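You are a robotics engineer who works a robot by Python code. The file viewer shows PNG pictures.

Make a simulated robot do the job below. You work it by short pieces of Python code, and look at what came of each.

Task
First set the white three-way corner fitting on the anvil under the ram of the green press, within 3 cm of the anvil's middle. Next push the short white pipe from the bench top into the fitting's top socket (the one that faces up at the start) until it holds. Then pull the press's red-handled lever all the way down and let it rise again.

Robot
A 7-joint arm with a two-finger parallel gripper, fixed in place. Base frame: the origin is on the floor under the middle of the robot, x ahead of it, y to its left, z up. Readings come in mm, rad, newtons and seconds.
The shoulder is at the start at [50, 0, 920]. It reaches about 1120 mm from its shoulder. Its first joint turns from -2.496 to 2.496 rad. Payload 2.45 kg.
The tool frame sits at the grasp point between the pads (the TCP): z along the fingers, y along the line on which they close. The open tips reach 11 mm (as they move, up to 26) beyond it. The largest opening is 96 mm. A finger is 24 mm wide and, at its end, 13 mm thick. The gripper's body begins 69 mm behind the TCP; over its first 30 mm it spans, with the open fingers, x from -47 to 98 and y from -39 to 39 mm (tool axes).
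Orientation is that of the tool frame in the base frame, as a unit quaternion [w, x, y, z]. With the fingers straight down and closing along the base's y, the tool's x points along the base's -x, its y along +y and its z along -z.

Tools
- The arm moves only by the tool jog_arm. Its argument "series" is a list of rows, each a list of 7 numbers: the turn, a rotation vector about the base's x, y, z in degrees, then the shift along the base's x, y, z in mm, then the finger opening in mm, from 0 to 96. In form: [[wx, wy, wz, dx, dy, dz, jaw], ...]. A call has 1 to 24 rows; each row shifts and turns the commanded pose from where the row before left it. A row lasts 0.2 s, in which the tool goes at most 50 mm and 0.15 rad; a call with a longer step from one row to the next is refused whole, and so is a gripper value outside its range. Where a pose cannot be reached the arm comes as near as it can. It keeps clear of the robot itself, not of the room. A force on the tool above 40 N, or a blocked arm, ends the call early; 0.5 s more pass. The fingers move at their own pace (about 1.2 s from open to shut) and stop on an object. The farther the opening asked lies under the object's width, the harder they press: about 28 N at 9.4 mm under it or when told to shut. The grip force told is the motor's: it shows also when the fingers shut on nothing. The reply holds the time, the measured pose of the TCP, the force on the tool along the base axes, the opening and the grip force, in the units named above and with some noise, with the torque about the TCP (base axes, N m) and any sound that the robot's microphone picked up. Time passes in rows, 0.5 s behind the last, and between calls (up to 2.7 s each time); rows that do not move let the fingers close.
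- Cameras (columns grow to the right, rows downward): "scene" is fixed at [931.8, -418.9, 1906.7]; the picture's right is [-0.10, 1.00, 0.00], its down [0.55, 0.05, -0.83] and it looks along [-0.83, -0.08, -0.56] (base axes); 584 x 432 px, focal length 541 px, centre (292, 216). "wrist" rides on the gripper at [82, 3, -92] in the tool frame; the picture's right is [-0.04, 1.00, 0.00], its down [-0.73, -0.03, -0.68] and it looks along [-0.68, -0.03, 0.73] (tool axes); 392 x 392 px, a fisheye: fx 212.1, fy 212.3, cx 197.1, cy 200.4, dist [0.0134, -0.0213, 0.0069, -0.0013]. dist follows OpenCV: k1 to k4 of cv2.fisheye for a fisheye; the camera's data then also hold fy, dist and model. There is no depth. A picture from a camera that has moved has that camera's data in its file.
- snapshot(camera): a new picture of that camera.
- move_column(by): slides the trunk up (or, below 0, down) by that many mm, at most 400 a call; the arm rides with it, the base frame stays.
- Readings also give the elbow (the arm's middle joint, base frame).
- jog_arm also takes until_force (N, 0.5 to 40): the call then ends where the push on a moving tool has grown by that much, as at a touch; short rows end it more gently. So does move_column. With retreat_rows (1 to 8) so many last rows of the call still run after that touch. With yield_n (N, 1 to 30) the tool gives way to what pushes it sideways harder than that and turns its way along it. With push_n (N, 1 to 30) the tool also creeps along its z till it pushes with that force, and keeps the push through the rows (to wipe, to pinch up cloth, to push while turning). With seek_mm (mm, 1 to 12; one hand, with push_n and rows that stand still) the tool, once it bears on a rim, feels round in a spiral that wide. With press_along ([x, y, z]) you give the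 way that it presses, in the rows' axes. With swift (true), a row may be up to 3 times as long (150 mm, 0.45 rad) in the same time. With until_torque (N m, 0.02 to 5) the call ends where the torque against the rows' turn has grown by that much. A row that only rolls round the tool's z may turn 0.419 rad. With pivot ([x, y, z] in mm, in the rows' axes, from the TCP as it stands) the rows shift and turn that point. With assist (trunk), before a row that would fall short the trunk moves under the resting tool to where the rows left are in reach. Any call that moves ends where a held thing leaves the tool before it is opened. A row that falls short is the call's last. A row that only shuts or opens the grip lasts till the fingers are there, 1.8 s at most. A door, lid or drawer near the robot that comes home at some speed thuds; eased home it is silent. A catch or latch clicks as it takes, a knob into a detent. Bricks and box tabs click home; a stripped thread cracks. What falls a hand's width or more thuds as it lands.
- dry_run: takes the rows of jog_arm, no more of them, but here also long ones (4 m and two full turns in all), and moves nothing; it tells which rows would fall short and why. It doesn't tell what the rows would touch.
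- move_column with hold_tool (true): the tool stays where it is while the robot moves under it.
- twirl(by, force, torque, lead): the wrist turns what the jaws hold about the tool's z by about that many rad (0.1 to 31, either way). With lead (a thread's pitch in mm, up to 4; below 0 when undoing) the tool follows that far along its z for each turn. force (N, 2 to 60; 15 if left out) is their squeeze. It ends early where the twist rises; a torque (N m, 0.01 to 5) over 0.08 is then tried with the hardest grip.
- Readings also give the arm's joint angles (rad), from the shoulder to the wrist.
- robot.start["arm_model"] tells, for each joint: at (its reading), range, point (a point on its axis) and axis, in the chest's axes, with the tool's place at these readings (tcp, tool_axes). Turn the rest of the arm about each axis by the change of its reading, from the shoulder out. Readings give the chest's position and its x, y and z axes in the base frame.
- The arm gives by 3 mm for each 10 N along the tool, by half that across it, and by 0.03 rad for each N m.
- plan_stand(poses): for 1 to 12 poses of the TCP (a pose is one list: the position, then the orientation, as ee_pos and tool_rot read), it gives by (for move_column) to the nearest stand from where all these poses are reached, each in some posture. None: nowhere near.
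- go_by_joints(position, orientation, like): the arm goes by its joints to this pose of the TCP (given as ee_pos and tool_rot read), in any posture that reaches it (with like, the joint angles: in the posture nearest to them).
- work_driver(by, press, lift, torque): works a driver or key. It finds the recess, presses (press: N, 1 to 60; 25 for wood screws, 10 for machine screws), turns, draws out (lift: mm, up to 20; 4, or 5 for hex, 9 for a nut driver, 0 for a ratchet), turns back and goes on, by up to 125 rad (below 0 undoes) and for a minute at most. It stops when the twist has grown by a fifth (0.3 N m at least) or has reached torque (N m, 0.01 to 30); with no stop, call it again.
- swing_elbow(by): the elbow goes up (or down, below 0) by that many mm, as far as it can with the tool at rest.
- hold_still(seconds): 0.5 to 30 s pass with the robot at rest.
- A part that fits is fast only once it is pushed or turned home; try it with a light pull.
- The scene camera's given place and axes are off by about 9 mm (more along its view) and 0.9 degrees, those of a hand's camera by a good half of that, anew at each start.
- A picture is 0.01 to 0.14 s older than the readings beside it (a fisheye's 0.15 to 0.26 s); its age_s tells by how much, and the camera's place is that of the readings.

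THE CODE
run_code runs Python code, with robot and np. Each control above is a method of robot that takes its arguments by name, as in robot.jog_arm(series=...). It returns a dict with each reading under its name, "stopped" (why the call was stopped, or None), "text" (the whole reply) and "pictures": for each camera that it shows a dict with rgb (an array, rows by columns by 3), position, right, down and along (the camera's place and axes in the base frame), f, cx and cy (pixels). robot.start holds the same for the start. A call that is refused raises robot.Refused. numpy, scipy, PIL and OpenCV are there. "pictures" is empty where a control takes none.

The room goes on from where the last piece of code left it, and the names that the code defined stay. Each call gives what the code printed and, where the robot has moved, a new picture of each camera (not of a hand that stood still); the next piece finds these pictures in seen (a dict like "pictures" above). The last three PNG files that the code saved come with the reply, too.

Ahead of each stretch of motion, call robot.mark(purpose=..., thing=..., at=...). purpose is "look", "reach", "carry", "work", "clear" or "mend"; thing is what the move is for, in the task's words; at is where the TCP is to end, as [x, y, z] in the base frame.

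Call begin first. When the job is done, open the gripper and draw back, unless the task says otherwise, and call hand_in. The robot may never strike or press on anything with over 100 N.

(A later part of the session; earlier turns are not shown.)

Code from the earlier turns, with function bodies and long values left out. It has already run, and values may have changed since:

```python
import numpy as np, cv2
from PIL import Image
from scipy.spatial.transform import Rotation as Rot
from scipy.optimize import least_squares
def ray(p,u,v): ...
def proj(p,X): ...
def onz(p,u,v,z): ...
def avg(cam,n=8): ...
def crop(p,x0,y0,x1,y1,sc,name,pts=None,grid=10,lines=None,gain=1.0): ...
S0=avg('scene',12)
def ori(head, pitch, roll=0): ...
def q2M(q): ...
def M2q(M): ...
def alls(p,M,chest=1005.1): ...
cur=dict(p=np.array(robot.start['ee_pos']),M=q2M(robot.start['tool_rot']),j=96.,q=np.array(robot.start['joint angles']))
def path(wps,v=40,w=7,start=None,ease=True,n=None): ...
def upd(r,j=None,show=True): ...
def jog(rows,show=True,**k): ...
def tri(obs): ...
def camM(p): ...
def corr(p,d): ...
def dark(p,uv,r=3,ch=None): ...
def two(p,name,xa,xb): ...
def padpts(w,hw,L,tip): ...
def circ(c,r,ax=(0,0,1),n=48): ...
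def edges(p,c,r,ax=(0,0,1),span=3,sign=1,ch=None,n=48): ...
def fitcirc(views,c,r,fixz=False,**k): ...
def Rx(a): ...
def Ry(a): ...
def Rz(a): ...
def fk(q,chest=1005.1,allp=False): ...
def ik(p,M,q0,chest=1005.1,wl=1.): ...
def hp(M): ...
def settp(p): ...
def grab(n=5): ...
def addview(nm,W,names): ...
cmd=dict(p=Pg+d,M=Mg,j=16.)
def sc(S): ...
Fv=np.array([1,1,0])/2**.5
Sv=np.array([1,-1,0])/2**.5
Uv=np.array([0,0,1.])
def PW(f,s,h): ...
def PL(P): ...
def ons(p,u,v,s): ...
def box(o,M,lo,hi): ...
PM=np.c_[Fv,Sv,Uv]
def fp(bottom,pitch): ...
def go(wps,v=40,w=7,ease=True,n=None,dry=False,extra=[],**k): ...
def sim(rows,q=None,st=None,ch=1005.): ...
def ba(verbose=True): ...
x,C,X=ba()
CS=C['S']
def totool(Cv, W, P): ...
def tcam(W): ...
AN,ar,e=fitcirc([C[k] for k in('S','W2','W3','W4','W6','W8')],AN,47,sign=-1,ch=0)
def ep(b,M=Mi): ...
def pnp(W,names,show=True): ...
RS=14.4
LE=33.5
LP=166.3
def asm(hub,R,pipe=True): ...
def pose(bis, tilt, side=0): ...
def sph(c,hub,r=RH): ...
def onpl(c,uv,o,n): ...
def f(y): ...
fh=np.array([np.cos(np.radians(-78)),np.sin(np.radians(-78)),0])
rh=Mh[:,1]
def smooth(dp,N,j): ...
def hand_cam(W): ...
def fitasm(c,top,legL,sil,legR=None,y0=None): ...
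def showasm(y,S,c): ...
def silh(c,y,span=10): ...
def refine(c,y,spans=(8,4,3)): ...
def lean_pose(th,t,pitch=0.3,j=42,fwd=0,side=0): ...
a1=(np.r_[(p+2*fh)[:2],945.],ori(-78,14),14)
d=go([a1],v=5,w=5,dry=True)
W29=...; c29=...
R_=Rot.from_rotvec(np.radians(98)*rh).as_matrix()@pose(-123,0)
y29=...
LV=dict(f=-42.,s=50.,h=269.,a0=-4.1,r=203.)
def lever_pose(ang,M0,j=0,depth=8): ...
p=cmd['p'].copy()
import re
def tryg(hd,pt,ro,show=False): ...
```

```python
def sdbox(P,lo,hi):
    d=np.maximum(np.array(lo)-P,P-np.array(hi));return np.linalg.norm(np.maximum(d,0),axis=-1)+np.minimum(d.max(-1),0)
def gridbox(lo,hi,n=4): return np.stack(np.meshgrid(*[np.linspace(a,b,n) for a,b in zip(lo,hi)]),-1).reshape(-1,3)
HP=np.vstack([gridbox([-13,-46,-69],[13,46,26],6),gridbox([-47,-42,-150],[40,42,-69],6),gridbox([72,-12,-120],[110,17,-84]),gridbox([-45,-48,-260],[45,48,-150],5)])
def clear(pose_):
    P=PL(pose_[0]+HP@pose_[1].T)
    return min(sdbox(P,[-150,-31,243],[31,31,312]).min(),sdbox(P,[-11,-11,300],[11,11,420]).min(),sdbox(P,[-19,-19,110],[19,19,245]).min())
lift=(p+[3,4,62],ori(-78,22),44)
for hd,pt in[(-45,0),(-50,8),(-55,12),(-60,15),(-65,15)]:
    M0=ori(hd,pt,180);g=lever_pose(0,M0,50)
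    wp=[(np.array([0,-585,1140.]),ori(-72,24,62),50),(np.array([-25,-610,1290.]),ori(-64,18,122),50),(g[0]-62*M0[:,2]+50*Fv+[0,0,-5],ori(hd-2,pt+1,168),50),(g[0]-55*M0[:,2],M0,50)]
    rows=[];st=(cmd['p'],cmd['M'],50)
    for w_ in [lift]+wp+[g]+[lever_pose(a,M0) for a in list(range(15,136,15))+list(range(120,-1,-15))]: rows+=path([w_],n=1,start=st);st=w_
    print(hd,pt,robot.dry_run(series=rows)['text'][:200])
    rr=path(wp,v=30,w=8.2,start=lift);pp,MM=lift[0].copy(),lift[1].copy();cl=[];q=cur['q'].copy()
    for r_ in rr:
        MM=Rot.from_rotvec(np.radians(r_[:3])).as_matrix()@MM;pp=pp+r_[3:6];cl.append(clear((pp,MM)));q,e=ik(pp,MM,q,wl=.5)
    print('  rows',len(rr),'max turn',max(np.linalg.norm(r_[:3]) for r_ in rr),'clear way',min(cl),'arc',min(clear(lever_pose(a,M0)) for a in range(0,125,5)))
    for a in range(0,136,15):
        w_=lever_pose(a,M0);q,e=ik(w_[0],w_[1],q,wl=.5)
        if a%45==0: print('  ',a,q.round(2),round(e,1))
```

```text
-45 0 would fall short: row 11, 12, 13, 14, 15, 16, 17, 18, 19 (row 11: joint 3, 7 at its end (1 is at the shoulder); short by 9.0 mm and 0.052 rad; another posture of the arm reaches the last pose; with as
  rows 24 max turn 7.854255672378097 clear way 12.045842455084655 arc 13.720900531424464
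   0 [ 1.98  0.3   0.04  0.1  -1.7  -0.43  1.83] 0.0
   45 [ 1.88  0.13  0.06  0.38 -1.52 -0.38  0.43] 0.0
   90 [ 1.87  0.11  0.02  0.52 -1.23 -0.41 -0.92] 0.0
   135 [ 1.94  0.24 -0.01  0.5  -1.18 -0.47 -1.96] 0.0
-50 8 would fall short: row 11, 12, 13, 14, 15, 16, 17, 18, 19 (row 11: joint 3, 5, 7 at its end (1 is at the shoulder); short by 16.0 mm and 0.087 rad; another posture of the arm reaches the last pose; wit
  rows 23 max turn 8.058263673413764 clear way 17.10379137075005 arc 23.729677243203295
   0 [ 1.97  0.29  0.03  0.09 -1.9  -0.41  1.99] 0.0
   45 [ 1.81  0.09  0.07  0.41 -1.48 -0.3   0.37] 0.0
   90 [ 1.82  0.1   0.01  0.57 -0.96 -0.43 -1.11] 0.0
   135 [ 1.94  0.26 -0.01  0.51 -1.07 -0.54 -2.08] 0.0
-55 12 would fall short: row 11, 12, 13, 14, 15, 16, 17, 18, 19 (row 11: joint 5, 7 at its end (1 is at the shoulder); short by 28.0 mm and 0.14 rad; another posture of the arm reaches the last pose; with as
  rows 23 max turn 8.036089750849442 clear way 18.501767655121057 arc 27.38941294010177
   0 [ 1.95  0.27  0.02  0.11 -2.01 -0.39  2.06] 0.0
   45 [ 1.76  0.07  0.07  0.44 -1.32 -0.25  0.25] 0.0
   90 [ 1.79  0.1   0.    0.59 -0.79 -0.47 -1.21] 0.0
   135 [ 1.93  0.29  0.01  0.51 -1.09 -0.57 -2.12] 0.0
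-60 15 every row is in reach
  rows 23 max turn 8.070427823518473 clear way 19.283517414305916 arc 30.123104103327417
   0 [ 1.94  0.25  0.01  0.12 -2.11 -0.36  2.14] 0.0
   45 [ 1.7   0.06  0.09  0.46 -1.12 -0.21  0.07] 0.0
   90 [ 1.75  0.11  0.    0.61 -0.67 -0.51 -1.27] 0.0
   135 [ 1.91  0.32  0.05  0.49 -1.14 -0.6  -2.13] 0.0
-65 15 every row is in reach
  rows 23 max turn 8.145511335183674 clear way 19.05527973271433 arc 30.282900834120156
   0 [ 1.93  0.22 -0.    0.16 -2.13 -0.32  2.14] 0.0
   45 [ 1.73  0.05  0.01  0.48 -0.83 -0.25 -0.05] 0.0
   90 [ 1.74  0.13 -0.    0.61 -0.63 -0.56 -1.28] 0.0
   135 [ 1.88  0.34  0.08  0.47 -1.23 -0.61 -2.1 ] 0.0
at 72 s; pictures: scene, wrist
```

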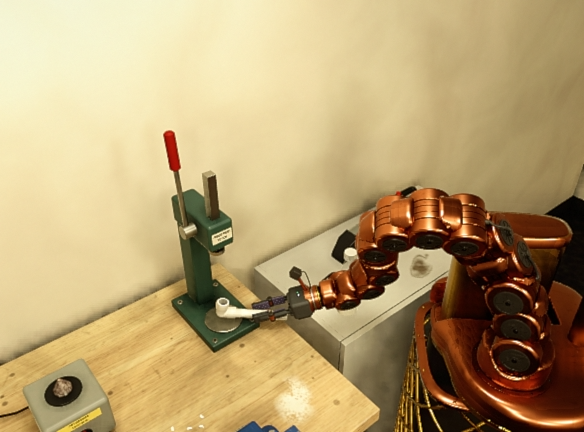

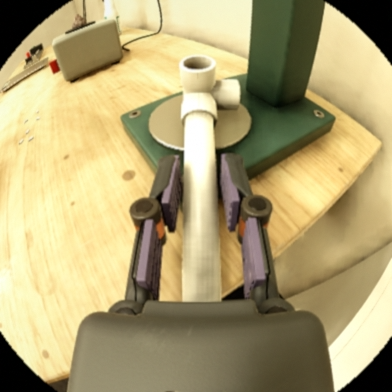

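```python
hd,pt=-55,10
M0=ori(hd,pt,180);g=lever_pose(0,M0,56)
lift=(cmd['p']+[2,0,58],ori(-76,18),46)
robot.mark(purpose='clear',thing='short white pipe',at=lift[0].tolist())
rows=[[0,0,0,0,0,3,40]]+path([lift],v=26,start=(cmd['p']+[0,0,3],cmd['M'],40))
d=robot.dry_run(series=rows)['text'];print(d)
assert 'every' in d
jog(rows);cmd.update(p=lift[0],M=lift[1],j=46)
W30=grab(3)
wp=[(np.array([0,-590,1140.]),ori(-66,14,62),56),(np.array([-22,-612,1290.]),ori(-59,11,122),56),(g[0]-64*M0[:,2]+50*Fv+[0,0,-3],ori(hd-1,pt,168),56),(g[0]-58*M0[:,2]+[0,0,-3],M0,56)]
d=go(wp,v=30,w=8.2,dry=True);print(d)
rr=path(wp,v=30,w=8.2,start=lift);pp,MM=lift[0].copy(),lift[1].copy();cl=[]
for r_ in rr:
    MM=Rot.from_rotvec(np.radians(r_[:3])).as_matrix()@MM;pp=pp+r_[3:6];cl.append(round(clear((pp,MM))))
print(cl)
crop(W30,100,100,300,332,3.6,'b.png',gain=1.8)
if 'every' in d[1] and min(cl)>12:
    robot.mark(purpose='reach',thing='red-handled lever',at=g[0].tolist())
    go(wp,v=30,w=8.2)
    upd(robot.hold_still(seconds=.5),show=False)
    W31=grab(6);S31=avg('scene',8);c31=hand_cam(W31)
    def leverl(ang=0):
        a=np.radians(LV['a0']+ang);u=np.sin(a)*Fv+np.cos(a)*Uv;piv=PW(LV['f'],LV['s'],LV['h'])
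        return [circ(piv+158*u,11.5,u),circ(piv+235*u,11.5,u),piv+np.outer(np.linspace(0,235,30),u)]
    crop(W31,0,0,392,392,3,'a.png',grid=20,lines=[proj(c31,l) for l in leverl()+box(AN,PM,[-10,-10,380],[10,10,418])])
```

```text
every row is in reach
time_s: 73.5 | ee_pos: [-31.7, -594.8, 1002.3] | tool_rot: [0.363, 0.636, -0.5, 0.463] | ft_force: [0.4, -0.1, -0.5] | torque: [-0.01, 0.0, -0.03] | gripper_width: 46.1 | gripper_force: 0.0 | joint angles: [1.998, 0.152, -0.281, 0.62, -0.503, -0.452, -2.615] | elbow: [8.6, -303.8, 1286.5] | joints allow a turn about the tool's z of: [6.283, -0.873] | trunk travel left (down, up): [-580.0, 60.0] | chest position: [-0.3, -1.1, 1005.1] | chest axes: [[1.0, 0.0, 0.0], [0.0, 1.0, 0.0001], [0.0, -0.0001, 1.0]] 
STOP: None
settled [ -32.418 -596.133 1001.931] [-76.021  17.984  -0.122]
(23, 'every row is in reach')
[52, 47, 47, 48, 48, 48, 49, 43, 35, 32, 23, 19, 20, 23, 28, 25, 22, 18, 25, 37, 41, 41, 43]
time_s: 78.6 | ee_pos: [-56.0, -717.1, 1407.4] | tool_rot: [0.569, 0.356, 0.681, -0.292] | ft_force: [-0.4, 1.4, 0.7] | torque: [-0.01, -0.03, -0.04] | gripper_width: 56.2 | gripper_force: 0.0 | joint angles: [2.201, 0.213, -0.068, 0.178, -1.745, -0.4, 1.883] | elbow: [-115.5, -300.7, 1417.7] | joints allow a turn about the tool's z of: [1.047, -4.887] | trunk travel left (down, up): [-580.0, 60.0] | chest position: [-1.1, 0.4, 1005.6] | chest axes: [[1.0, 0.0, -0.0001], [0.0, 1.0, -0.0001], [0.0001, 0.0001, 1.0]] 
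STOP: None
cmd [ -55.664 -717.454 1407.837] [-55.  10.  -0.]
settled [ -53.512 -718.219 1407.126] [-54.989  10.032   0.258]
at 79 s; pictures: scene, wrist, b.png, a.png
```

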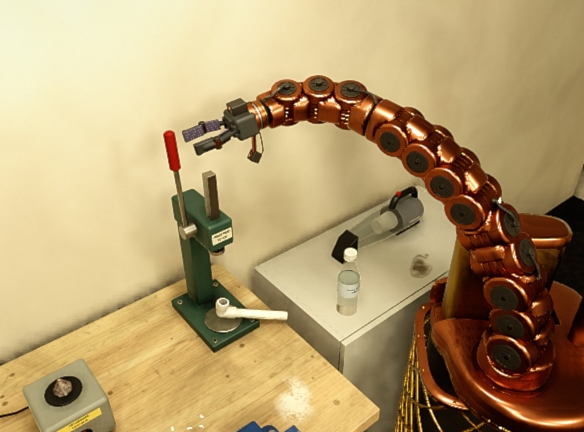

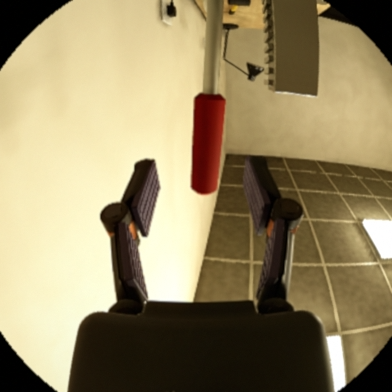

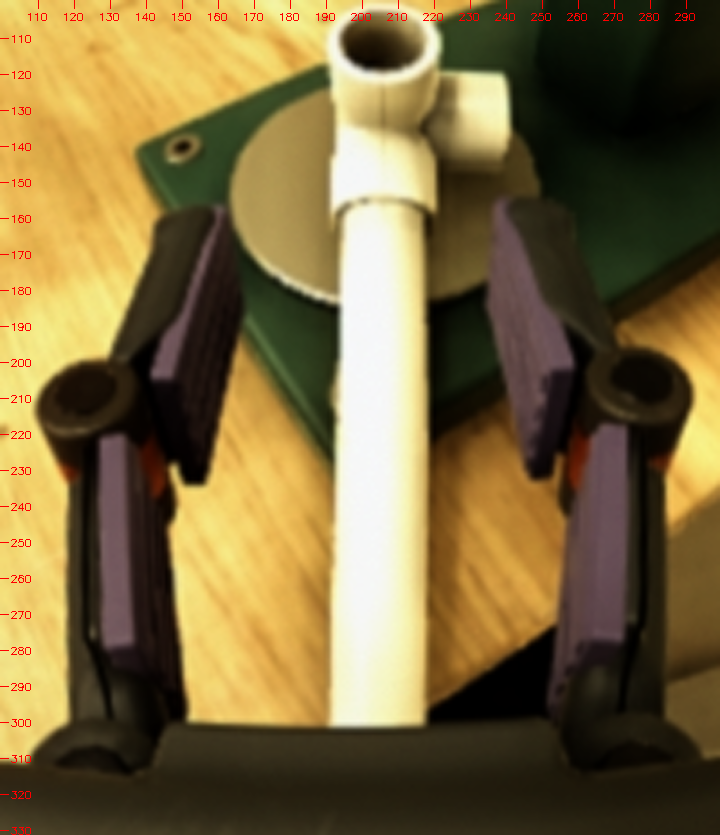

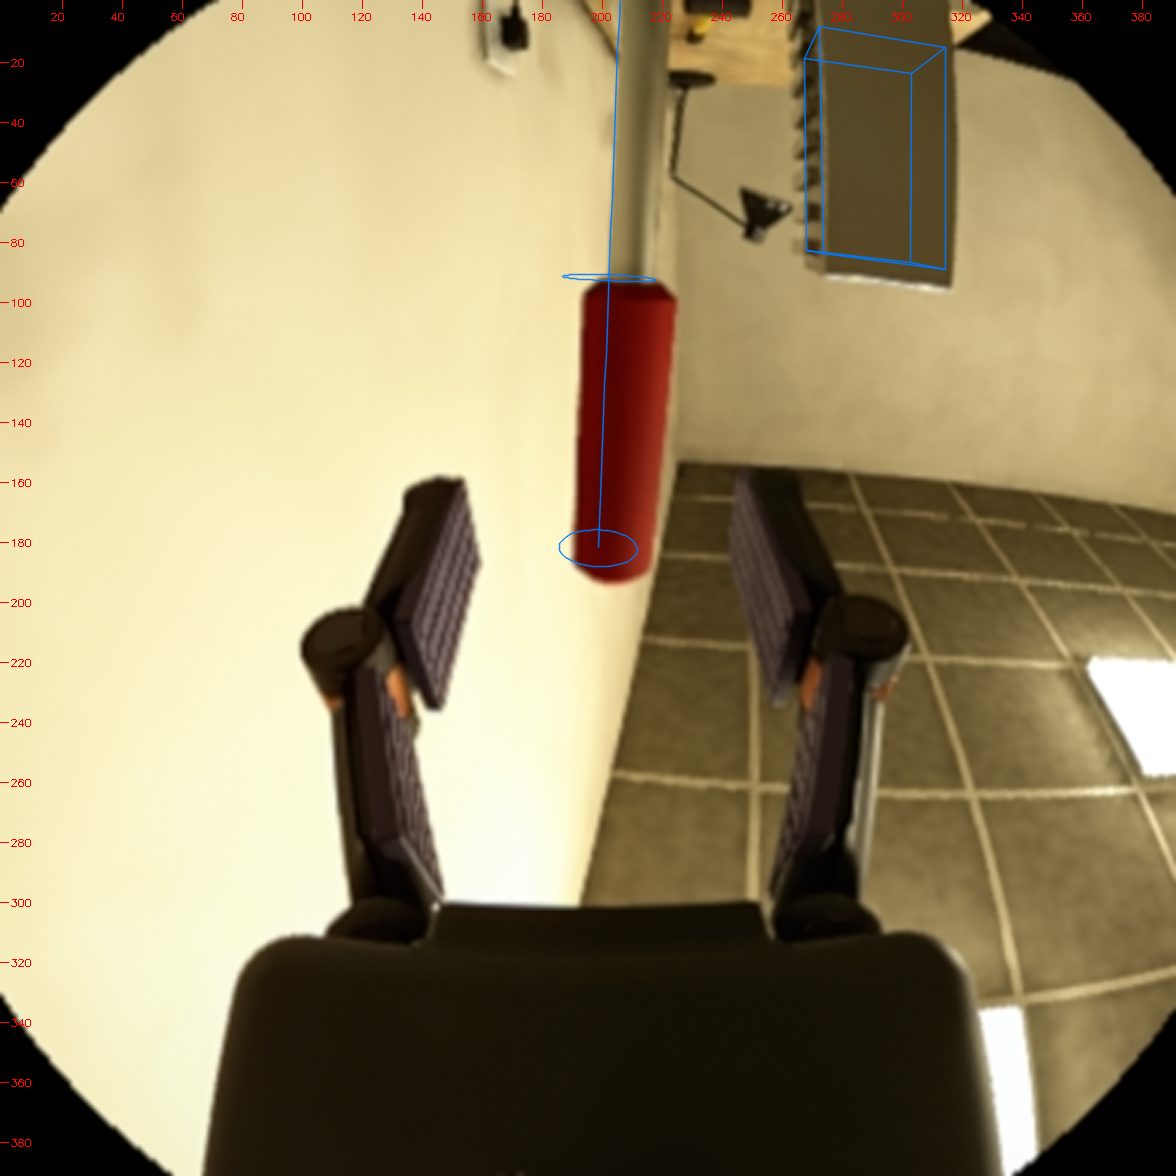

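```python
for cc in (c31,corr(W31,x[6:12])):
    for a,b in[((174.8,167.5),(209,96.5)),((168.7,133.3),(203.5,187)),((215.3,173.6),(316.5,95.5))]:
        P,res=tri([(CS,a),(cc,b)]);print(PL(P),res)
s_=52.3
pv,hb,ht_=[PL(ons(CS,u,v,s_)) for u,v in[(185.7,230.8),(174.8,167.5),(168.7,133.3)]];print(pv,hb,ht_)
LV.update(f=pv[0],s=s_,h=pv[2]+1,a0=np.degrees(np.arctan2(ht_[0]-pv[0],ht_[2]-pv[2])),r=200.);print(LV)
M0=Rot.from_rotvec(np.radians(LV['a0'])*np.cross(Uv,Fv)).as_matrix()@ori(hd,pt,180)
g=lever_pose(0,M0,48,depth=6)
print(g[0],go([g]+[lever_pose(a,M0,depth=6) for a in range(10,151,10)],v=50,w=8,dry=True))
print([round(clear(lever_pose(a,M0,depth=6))) for a in range(0,150,10)])
```

```text
[-48.46   51.992 430.033] [[-0.0, -0.2], [0.3, -0.5]]
[-54.422  51.326 507.184] [[0.2, -0.8], [0.5, -1.9]]
[ 12.299  -7.859 420.832] [[-0.1, -0.1], [0.4, -0.4]]
[-47.156  52.592 430.7  ] [[-0.0, -0.1], [0.2, -0.4]]
[-53.43   51.845 507.559] [[0.2, -0.7], [0.4, -1.7]]
[ 13.46   -7.169 421.657] [[-0.1, -0.1], [0.5, -0.5]]
[-37.11   52.3   272.985] [-47.72   52.3   429.961] [-53.853  52.3   505.853]
{'f': np.float64(-37.11019235550182), 's': 52.3, 'h': np.float64(273.98509597418035), 'a0': np.float64(-4.112454927982028), 'r': 200.0}
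[ -16.622 -763.959 1402.478] (21, 'every row is in reach')
[32, 27, 27, 31, 41, 39, 39, 41, 45, 46, 42, 41, 40, 33, 25]
at 79 s; pictures: scene, wrist
```

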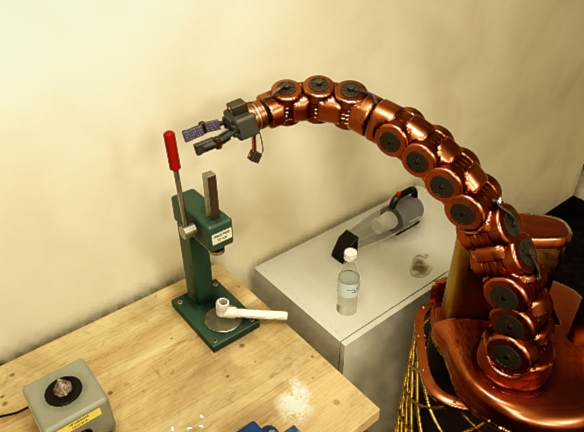

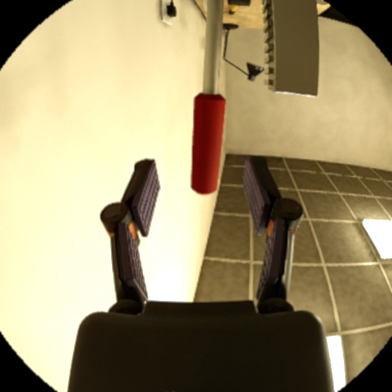

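```python
robot.mark(purpose='reach',thing='red-handled lever',at=g[0].tolist())
go([(g[0],g[1],40)],v=18,extra=[[0,0,0,0,0,0,30],[0,0,0,0,0,0,0]])
ang=0
def lf():
    r=cur['r'];F=np.array(r.get('mean force',r['ft_force']));T=np.array(r['torque'])
    P=PL(np.array(r['ee_pos'])+6*q2M(r['tool_rot'])[:,2]);a=np.arctan2(P[0]-LV['f'],P[2]-LV['h']);u=np.sin(a)*Fv+np.cos(a)*Uv;t=np.cos(a)*Fv-np.sin(a)*Uv
    print('angle %.1f radius %.1f  F tang %.1f rad %.1f side %.1f'%(np.degrees(a)-LV['a0'],np.hypot(P[0]-LV['f'],P[2]-LV['h']),F@t,F@u,F@Sv),'T axle %.2f'%(T@-Sv))
def arc(a1,step,ease=True,still=2,**k):
    global ang
    N=int(np.ceil(abs(a1-ang)/step))+(1 if ease else 0);sp=np.ones(N)
    if ease: sp[0]=sp[-1]=.5
    A_=ang+(a1-ang)*np.cumsum(sp)/sp.sum();rows=[];st=(cmd['p'],cmd['M'],0)
    for a in A_: w_=lever_pose(a,M0,depth=6);rows+=path([w_],n=1,start=st);st=w_
    rows+=[[0,0,0,0,0,0,0]]*still
    d=robot.dry_run(series=rows)['text'];assert 'every' in d,d
    r=jog(rows,**k);cmd.update(p=st[0],M=st[1],j=0);ang=a1
    if r['stopped'] or 'out of reach' in r['text']: print('!! stopped')
    lf();return r
lf()
if 19<cur['r']['gripper_width']<28:
    robot.mark(purpose='work',thing='red-handled lever',at=lever_pose(90,M0,depth=6)[0].tolist())
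    arc(36,4)
    S32=avg('scene',6);W32=grab(3)
    crop(S32,150,110,310,340,4.5,'a.png',lines=[proj(CS,l) for l in leverl(ang)])
```

```text
time_s: 81.6 | ee_pos: [-16.4, -765.7, 1401.1] | tool_rot: [0.58, 0.376, 0.672, -0.265] | ft_force: [-1.1, -0.1, 1.6] | mean force: [-0.16, -0.41, 0.86] | torque: [0.07, 0.01, 0.02] | gripper_width: 22.9 | gripper_force: 27.8 | joint angles: [2.168, 0.271, -0.103, 0.098, -1.815, -0.382, 2.147] | elbow: [-112.4, -348.1, 1383.8] | joints allow a turn about the tool's z of: [0.873, -1.396] | trunk travel left (down, up): [-580.0, 60.0] | chest position: [-1.3, 0.3, 1005.7] | chest axes: [[1.0, 0.0, 0.0001], [0.0, 1.0, 0.0001], [-0.0001, -0.0001, 1.0]] 
STOP: None
cmd [ -16.622 -763.959 1402.478] [-54.26   10.688   4.05 ]
angle -0.3 radius 198.7  F tang -0.3 rad 0.9 side 0.2 T axle -0.04
time_s: 84.1 | ee_pos: [69.8, -678.8, 1373.0] | tool_rot: [0.484, 0.175, 0.706, -0.488] | ft_force: [1.8, 2.1, 6.2] | mean force: [1.9, 1.78, 6.32] | torque: [-0.14, -0.24, -0.32] | gripper_width: 22.1 | gripper_force: 27.6 | joint angles: [1.833, 0.096, 0.023, 0.386, -1.449, -0.272, 0.726] | elbow: [-25.9, -240.3, 1439.7] | joints allow a turn about the tool's z of: [2.269, -3.84] | trunk travel left (down, up): [-580.0, 60.0] | chest position: [-1.2, 0.7, 1005.3] | chest axes: [[1.0, -0.0001, -0.0001], [0.0001, 1.0, -0.0004], [0.0001, 0.0004, 1.0]] 
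STOP: None
angle 36.1 radius 201.2  F tang -1.1 rad 6.7 side 0.1 T axle -0.07
settled [  71.738 -677.781 1373.368] [-59.229   3.052 -31.164]
at 84 s; pictures: scene, wrist, a.png
```

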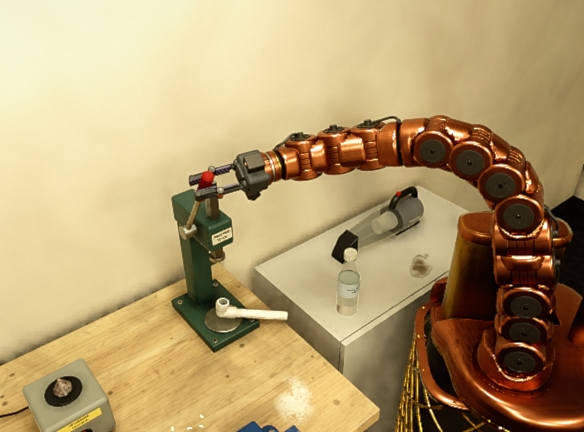

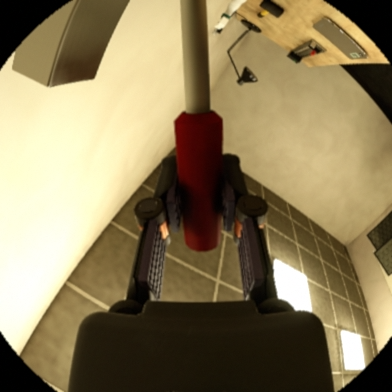

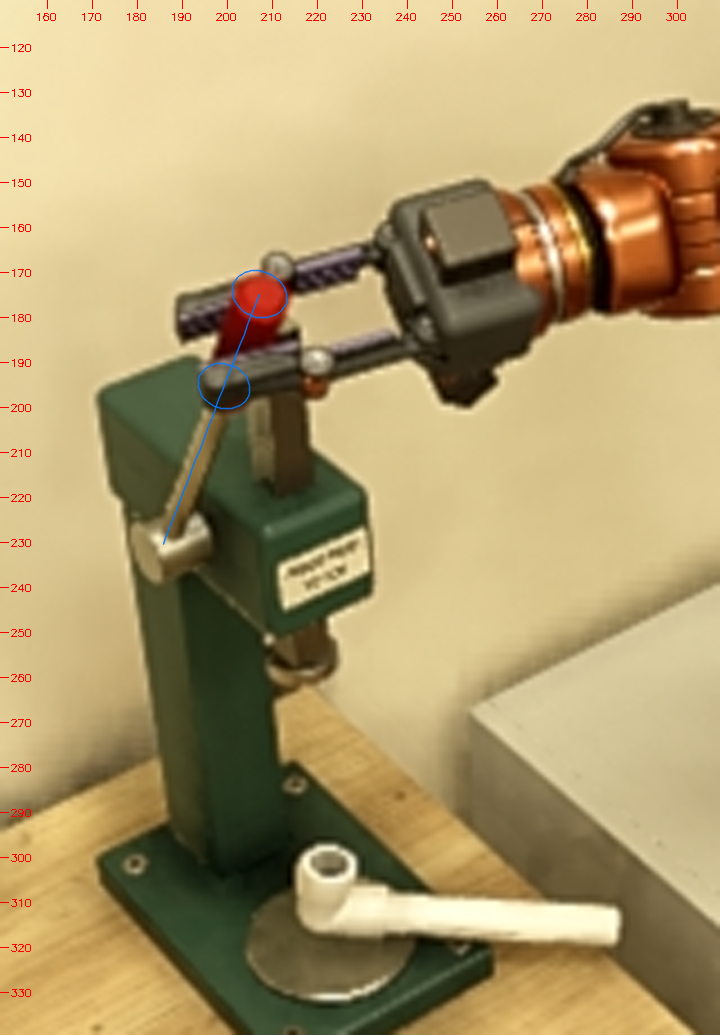

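```python
def repivot(df,dh):
    a=np.radians(LV['a0']);gf=LV['f']+LV['r']*np.sin(a);gh=LV['h']+LV['r']*np.cos(a)
    LV['f']+=df;LV['h']+=dh;LV['a0']=np.degrees(np.arctan2(gf-LV['f'],gh-LV['h']));LV['r']=np.hypot(gf-LV['f'],gh-LV['h'])
repivot(3.5,1)
r=arc(102,3,ease=False,until_force=10)
S33=avg('scene',6);W33=grab(3)
crop(S33,150,110,340,340,4.5,'a.png')
```

```text
time_s: 93.9 | ee_pos: [135.0, -614.4, 1177.8] | tool_rot: [-0.2, 0.229, -0.591, 0.747] | ft_force: [-4.1, -3.3, 3.4] | mean force: [-3.37, -3.63, 3.26] | torque: [-0.14, -0.14, -0.02] | gripper_width: 22.1 | gripper_force: 27.9 | joint angles: [1.838, 0.129, -0.23, 0.595, -0.538, -0.583, -1.134] | elbow: [51.3, -295.1, 1319.2] | joints allow a turn about the tool's z of: [4.712, -2.443] | trunk travel left (down, up): [-580.0, 60.0] | chest position: [-1.5, 0.2, 1005.4] | chest axes: [[1.0, 0.0, 0.0003], [0.0, 1.0, 0.0002], [-0.0003, -0.0002, 1.0]] 
STOP: None
angle 102.1 radius 196.6  F tang -2.6 rad -5.3 side 0.2 T axle -0.00
settled [ 135.82  -613.68  1178.107] [-53.643 -11.45  -77.078]
at 94 s; pictures: scene, wrist, a.png
```

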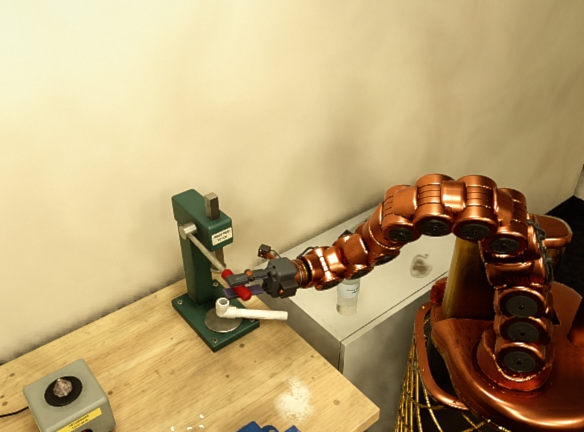

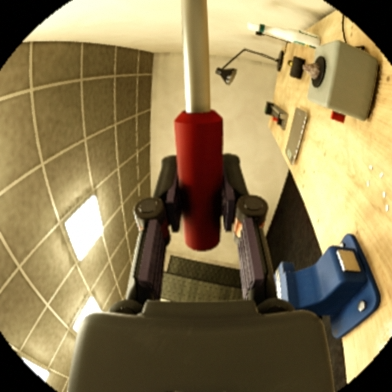

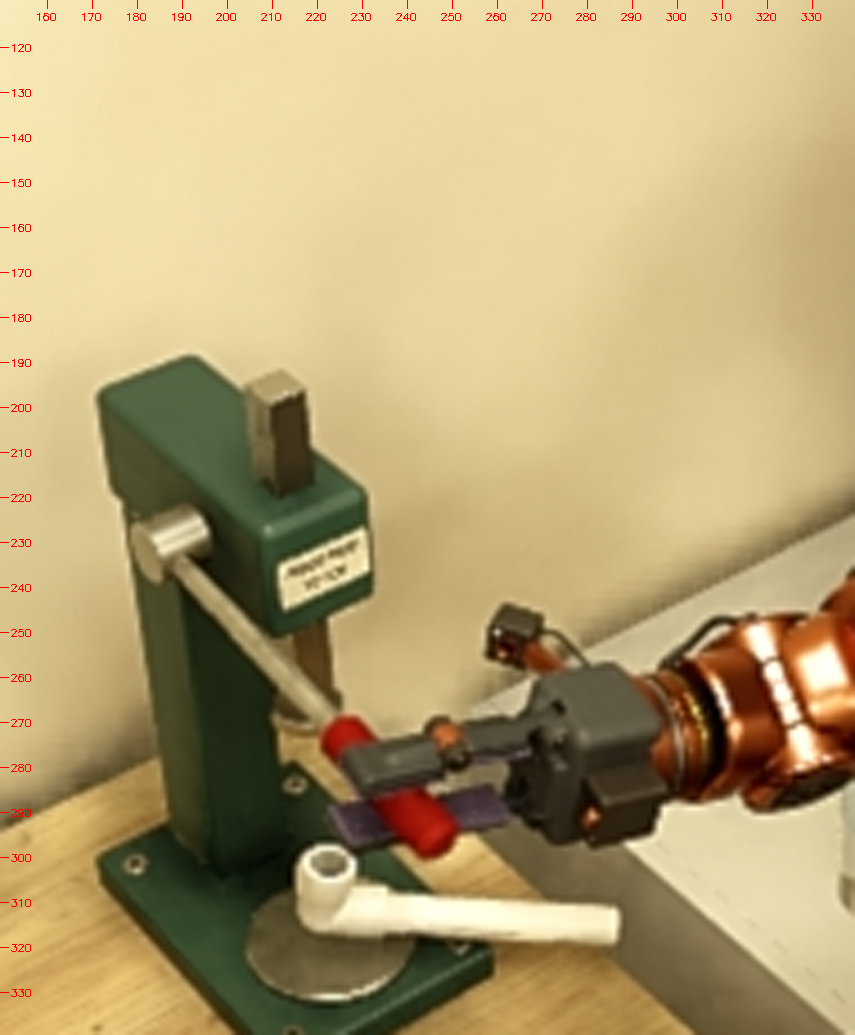

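```python
repivot(-.5,1.3)
hubL=y29[:3];aL=Rot.from_rotvec(y29[3:]).as_matrix()[:,2]
def clear2(pose_):
    P=pose_[0]+HP@pose_[1].T;t=np.clip((P-hubL)@aL,0,167);return min(np.linalg.norm(P-hubL-np.outer(t,aL),axis=1).min()-14,np.linalg.norm(P[:,:2]-[-190,-382],axis=1).min()-35)
q=cur['q'].copy()
for a in range(110,165,10):
    w_=lever_pose(a,M0,depth=6);q,e=ik(w_[0],w_[1],q);ps=fk(q,allp=True)[2];print(a,round(clear(w_)),round(clear2(w_)),q.round(2),round(e,1),np.linalg.norm(ps-[-190,-382,990],axis=1).min().round())
r=arc(138,2,ease=False,until_force=10)
S34=avg('scene',6);W34=grab(3)
crop(S34,150,170,340,350,5,'a.png')
```

```text
110 41 104 [ 1.86  0.17 -0.1   0.58 -0.77 -0.57 -1.48] 0.0 215.0
120 41 99 [ 1.87  0.21 -0.    0.56 -0.97 -0.55 -1.77] 0.0 178.0
130 34 63 [ 1.89  0.26  0.05  0.53 -1.1  -0.55 -1.97] 0.0 148.0
140 29 16 [ 1.9   0.29  0.07  0.49 -1.2  -0.54 -2.11] 0.0 122.0
150 5 -1 [ 1.91  0.33  0.09  0.44 -1.28 -0.54 -2.21] 0.0 100.0
160 6 -9 [ 1.92  0.36  0.09  0.39 -1.34 -0.54 -2.27] 0.0 95.0
time_s: 97.3 | ee_pos: [122.5, -625.7, 1121.5] | tool_rot: [-0.113, 0.329, -0.524, 0.777] | ft_force: [0.0, 2.2, 2.9] | torque: [-0.02, -0.17, -0.03] | gripper_width: 22.9 | gripper_force: 27.6 | joint angles: [1.918, 0.197, -0.19, 0.569, -0.688, -0.616, -1.581] | elbow: [-3.2, -337.1, 1266.2] | joints allow a turn about the tool's z of: [4.887, -1.92] | trunk travel left (down, up): [-580.0, 60.0] | chest position: [-1.0, 0.3, 1003.2] | chest axes: [[1.0, 0.0, 0.0001], [0.0, 1.0, -0.0001], [-0.0001, 0.0001, 1.0]] | heard: thud | stopped in row 10: the force on the tool changed by as much as was asked; the commanded pose now lies on the row's line, as far along as the tool got 
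STOP: stopped in row 10: the force on the tool changed by as much as was asked; the commanded pose now lies on the row's line, as far along as the tool got
!! stopped
angle 119.4 radius 196.8  F tang -3.3 rad 0.2 side -1.6 T axle -0.11
settled [ 123.809 -625.635 1121.962] [-49.606 -13.652 -62.771]
at 97 s; pictures: scene, wrist, a.png
```

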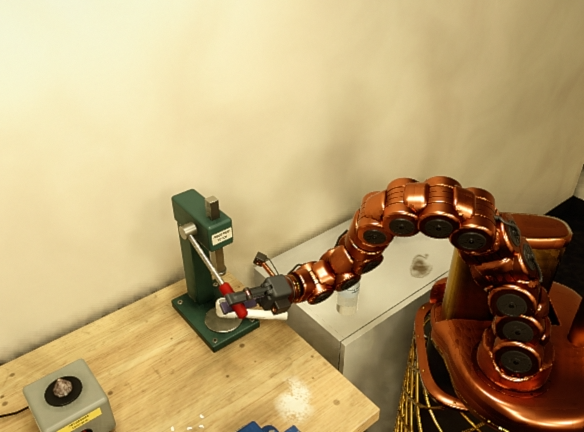

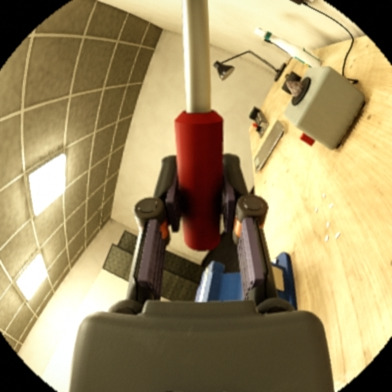

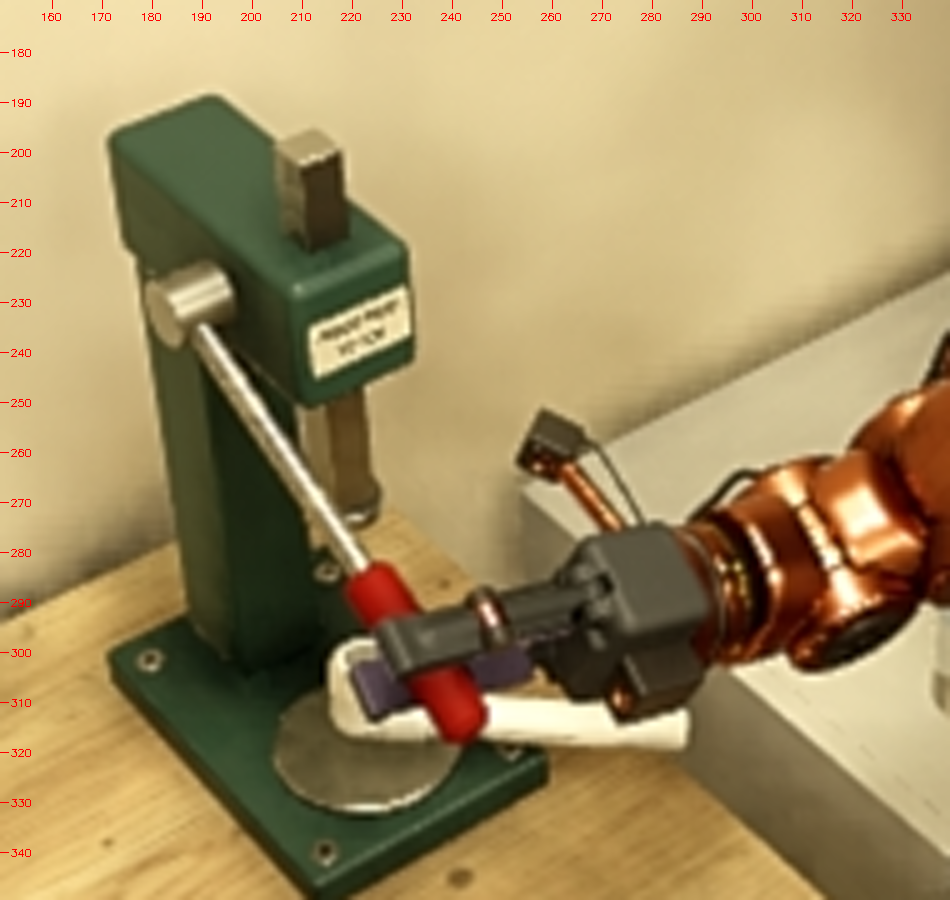

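```python
ang=119.5;w_=lever_pose(ang,M0,depth=6);print(w_[0],cur['r']['ee_pos']);cmd.update(p=w_[0],M=w_[1])
robot.mark(purpose='work',thing='red-handled lever',at=lever_pose(0,M0,depth=6)[0].tolist())
r=arc(1.0,5.4,still=1)
S35=avg('scene',6);W35=grab(3)
crop(S35,150,100,340,350,4,'a.png')
```

```text
[ 122.718 -624.618 1120.803] [122.5, -625.7, 1121.5]
time_s: 102.2 | ee_pos: [-13.9, -762.1, 1402.8] | tool_rot: [0.576, 0.372, 0.675, -0.272] | ft_force: [1.2, -0.1, 0.3] | torque: [0.38, -0.18, -0.02] | gripper_width: 22.9 | gripper_force: 27.9 | joint angles: [2.058, 0.26, -0.044, 0.115, -1.89, -0.38, 2.096] | elbow: [-101.1, -343.4, 1390.1] | joints allow a turn about the tool's z of: [0.873, -5.236] | trunk travel left (down, up): [-580.0, 60.0] | chest position: [-0.9, 0.1, 1003.4] | chest axes: [[1.0, 0.0002, 0.0], [-0.0002, 1.0, 0.0002], [0.0, -0.0002, 1.0]] 
STOP: None
angle 0.9 radius 198.0  F tang 0.8 rad 0.2 side 0.9 T axle -0.40
settled [ -11.501 -762.632 1402.669] [-54.165  10.92    3.569]
at 102 s; pictures: scene, wrist, a.png
```

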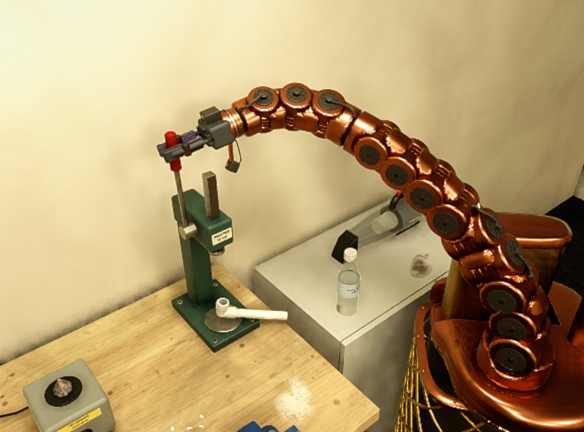

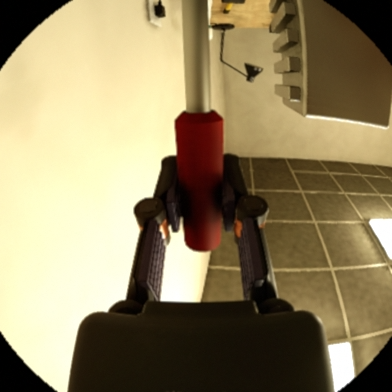

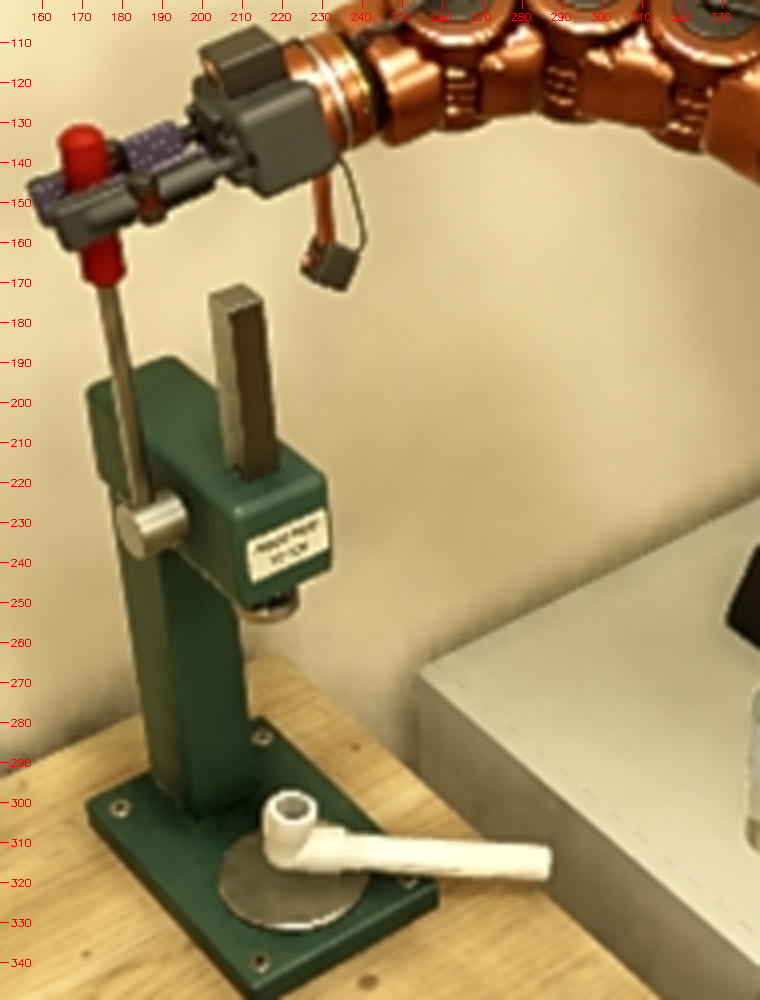

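```python
p=cmd['p'].copy();M=cmd['M']
wps=[(p-50*M[:,2],M,70),(p-105*M[:,2]+35*Fv+[0,0,20],M,80)]
rows=[[0,0,0,0,0,0,56]]+path(wps,v=26,start=(p,M,56))
d=robot.dry_run(series=rows)['text'];print(d,[clear(w_) for w_ in wps])
assert 'every' in d
robot.mark(purpose='clear',thing='red-handled lever',at=wps[-1][0].tolist())
jog(rows)
S36=avg('scene',10)
Image.fromarray(np.hstack([cv2.resize(S['rgb'][110:432,130:440],None,fx=2,fy=2,interpolation=cv2.INTER_CUBIC) for S in(S0,S36)])).save('a.png')
crop(S36,190,280,300,350,10,'b.png',lines=[proj(CS,l) for l in asm(y29[:3],Rot.from_rotvec(y29[3:]).as_matrix())+[circ(AN,30)]])
```

```text
every row is in reach [np.float64(50.31629815079671), np.float64(79.40715723723105)]
time_s: 104.8 | ee_pos: [-49.9, -652.9, 1443.6] | tool_rot: [0.576, 0.366, 0.676, -0.276] | ft_force: [0.1, -0.5, -0.6] | torque: [0.02, 0.04, -0.02] | gripper_width: 78.5 | gripper_force: 0.1 | joint angles: [2.103, 0.152, 0.024, 0.227, -1.887, -0.415, 1.908] | elbow: [-107.7, -239.1, 1449.0] | joints allow a turn about the tool's z of: [1.047, -5.061] | trunk travel left (down, up): [-580.0, 60.0] | chest position: [-1.0, 0.1, 1003.3] | chest axes: [[1.0, 0.0, 0.0001], [0.0, 1.0, 0.0002], [-0.0001, -0.0002, 1.0]] 
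STOP: None
at 105 s; pictures: scene, wrist, a.png, b.png
```

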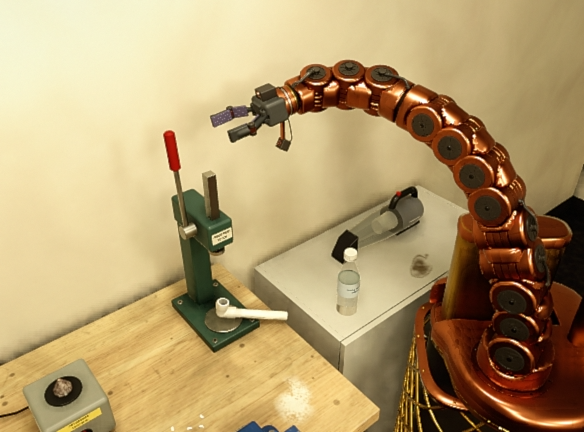

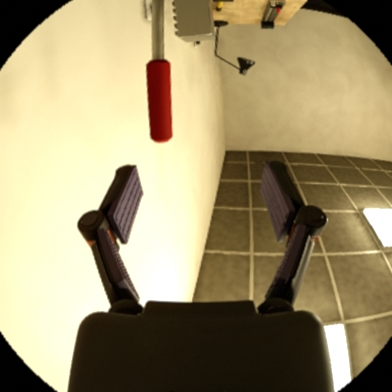

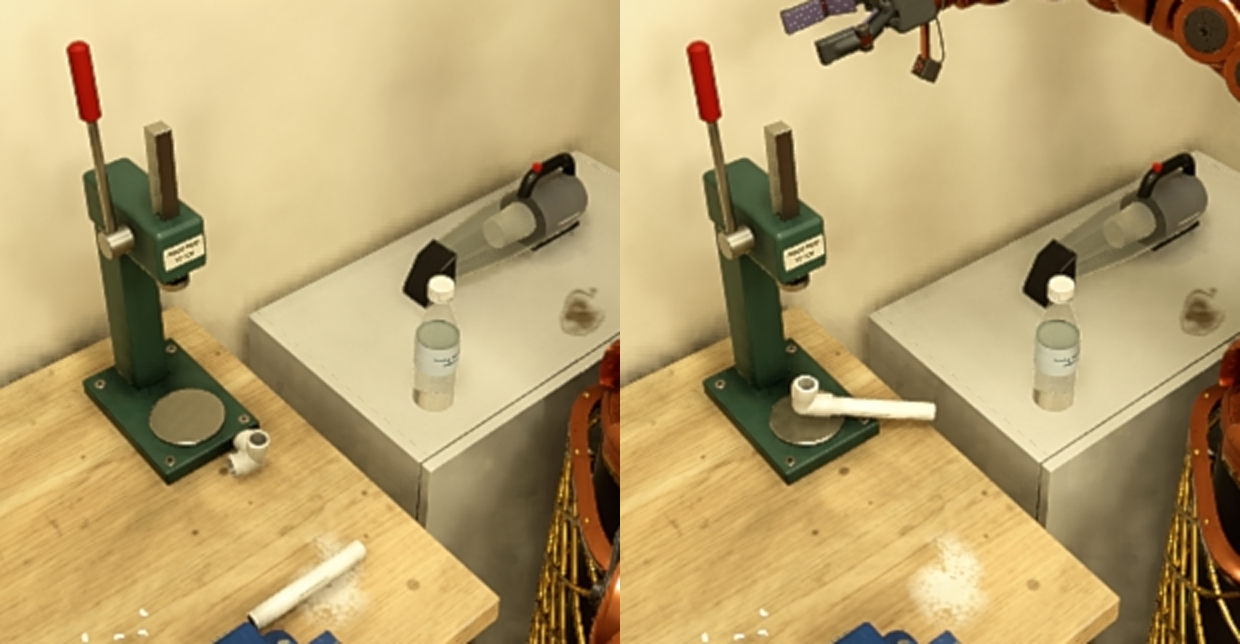

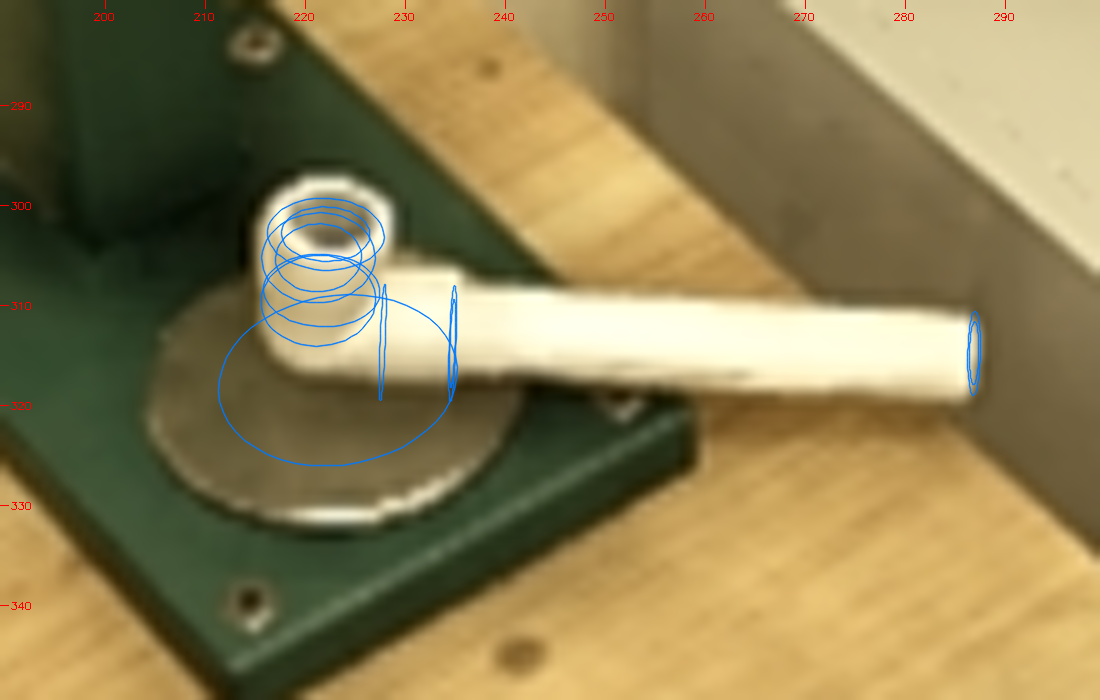

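```python
X['k8'];c29p=pnp(W29,['k8','b2','b4'])
sil=[(183.5,140),(183,220),(181.5,295),(214,140),(218,220),(220.5,295)];D=[ray(c29p,*uv) for uv in sil]
def f(y):
    hub=y[:3];R=Rot.from_rotvec(y[3:]).as_matrix();a=R[:,2]
    return np.r_[(proj(CS,hub+LP*a)[0]-(286.5,314.8))/.4,(proj(CS,hub+LE*R[:,1])[0]-(222.8,301.5))/.3,(proj(c29p,hub+LE*R[:,1])[0]-(196.8,63))/.7,(proj(c29p,hub+LE*R[:,0])[0]-(237,93.5))/1.5,
      [(abs(np.cross(d,a)@(hub-c29p['position']))/np.linalg.norm(np.cross(d,a))-10.65)/.5 for d in D]]
s_=least_squares(f,y29);print(s_.fun.round(1));hub=s_.x[:3];R=Rot.from_rotvec(s_.x[3:]).as_matrix()
print('hub',PL(hub),'centre',PL(hub+7*R.sum(1)),'slopes',np.degrees(np.arcsin(R[2])))
for k in(0,2): c_=PL(circ(hub+LE*R[:,k],RS,R[:,k]));print('lowest rim point',k,c_[c_[:,2].argmin()])
crop(c29p,140,45,265,170,8,'a.png',lines=[proj(c29p,l) for l in asm(hub,R)],gain=1.6)
crop(S36,190,280,300,350,10,'b.png',lines=[proj(CS,l) for l in asm(hub,R)])
```

```text
pnp res [[-0.5, -0.0], [0.4, 0.1], [0.0, -0.0]] tp [ -34.068 -595.603  943.97 ] [-78.417  14.213   0.056] end-FT [-18.613  96.116 -96.641]
[ 0.7  0.5 -0.3  0.2 -0.1 -0.6 -0.7  0.6  1.2 -0.8  0.1  0.3 -0.3 -0.3]
hub [-1.207  2.821 21.493] centre [-2.584 -7.768 27.235] slopes [ 0.011 80.446 -9.554]
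lowest rim point 0 [-28.85  -16.115   7.108]
lowest rim point 2 [ 15.346 -22.975   1.739]
at 105 s; pictures: a.png, b.png
```

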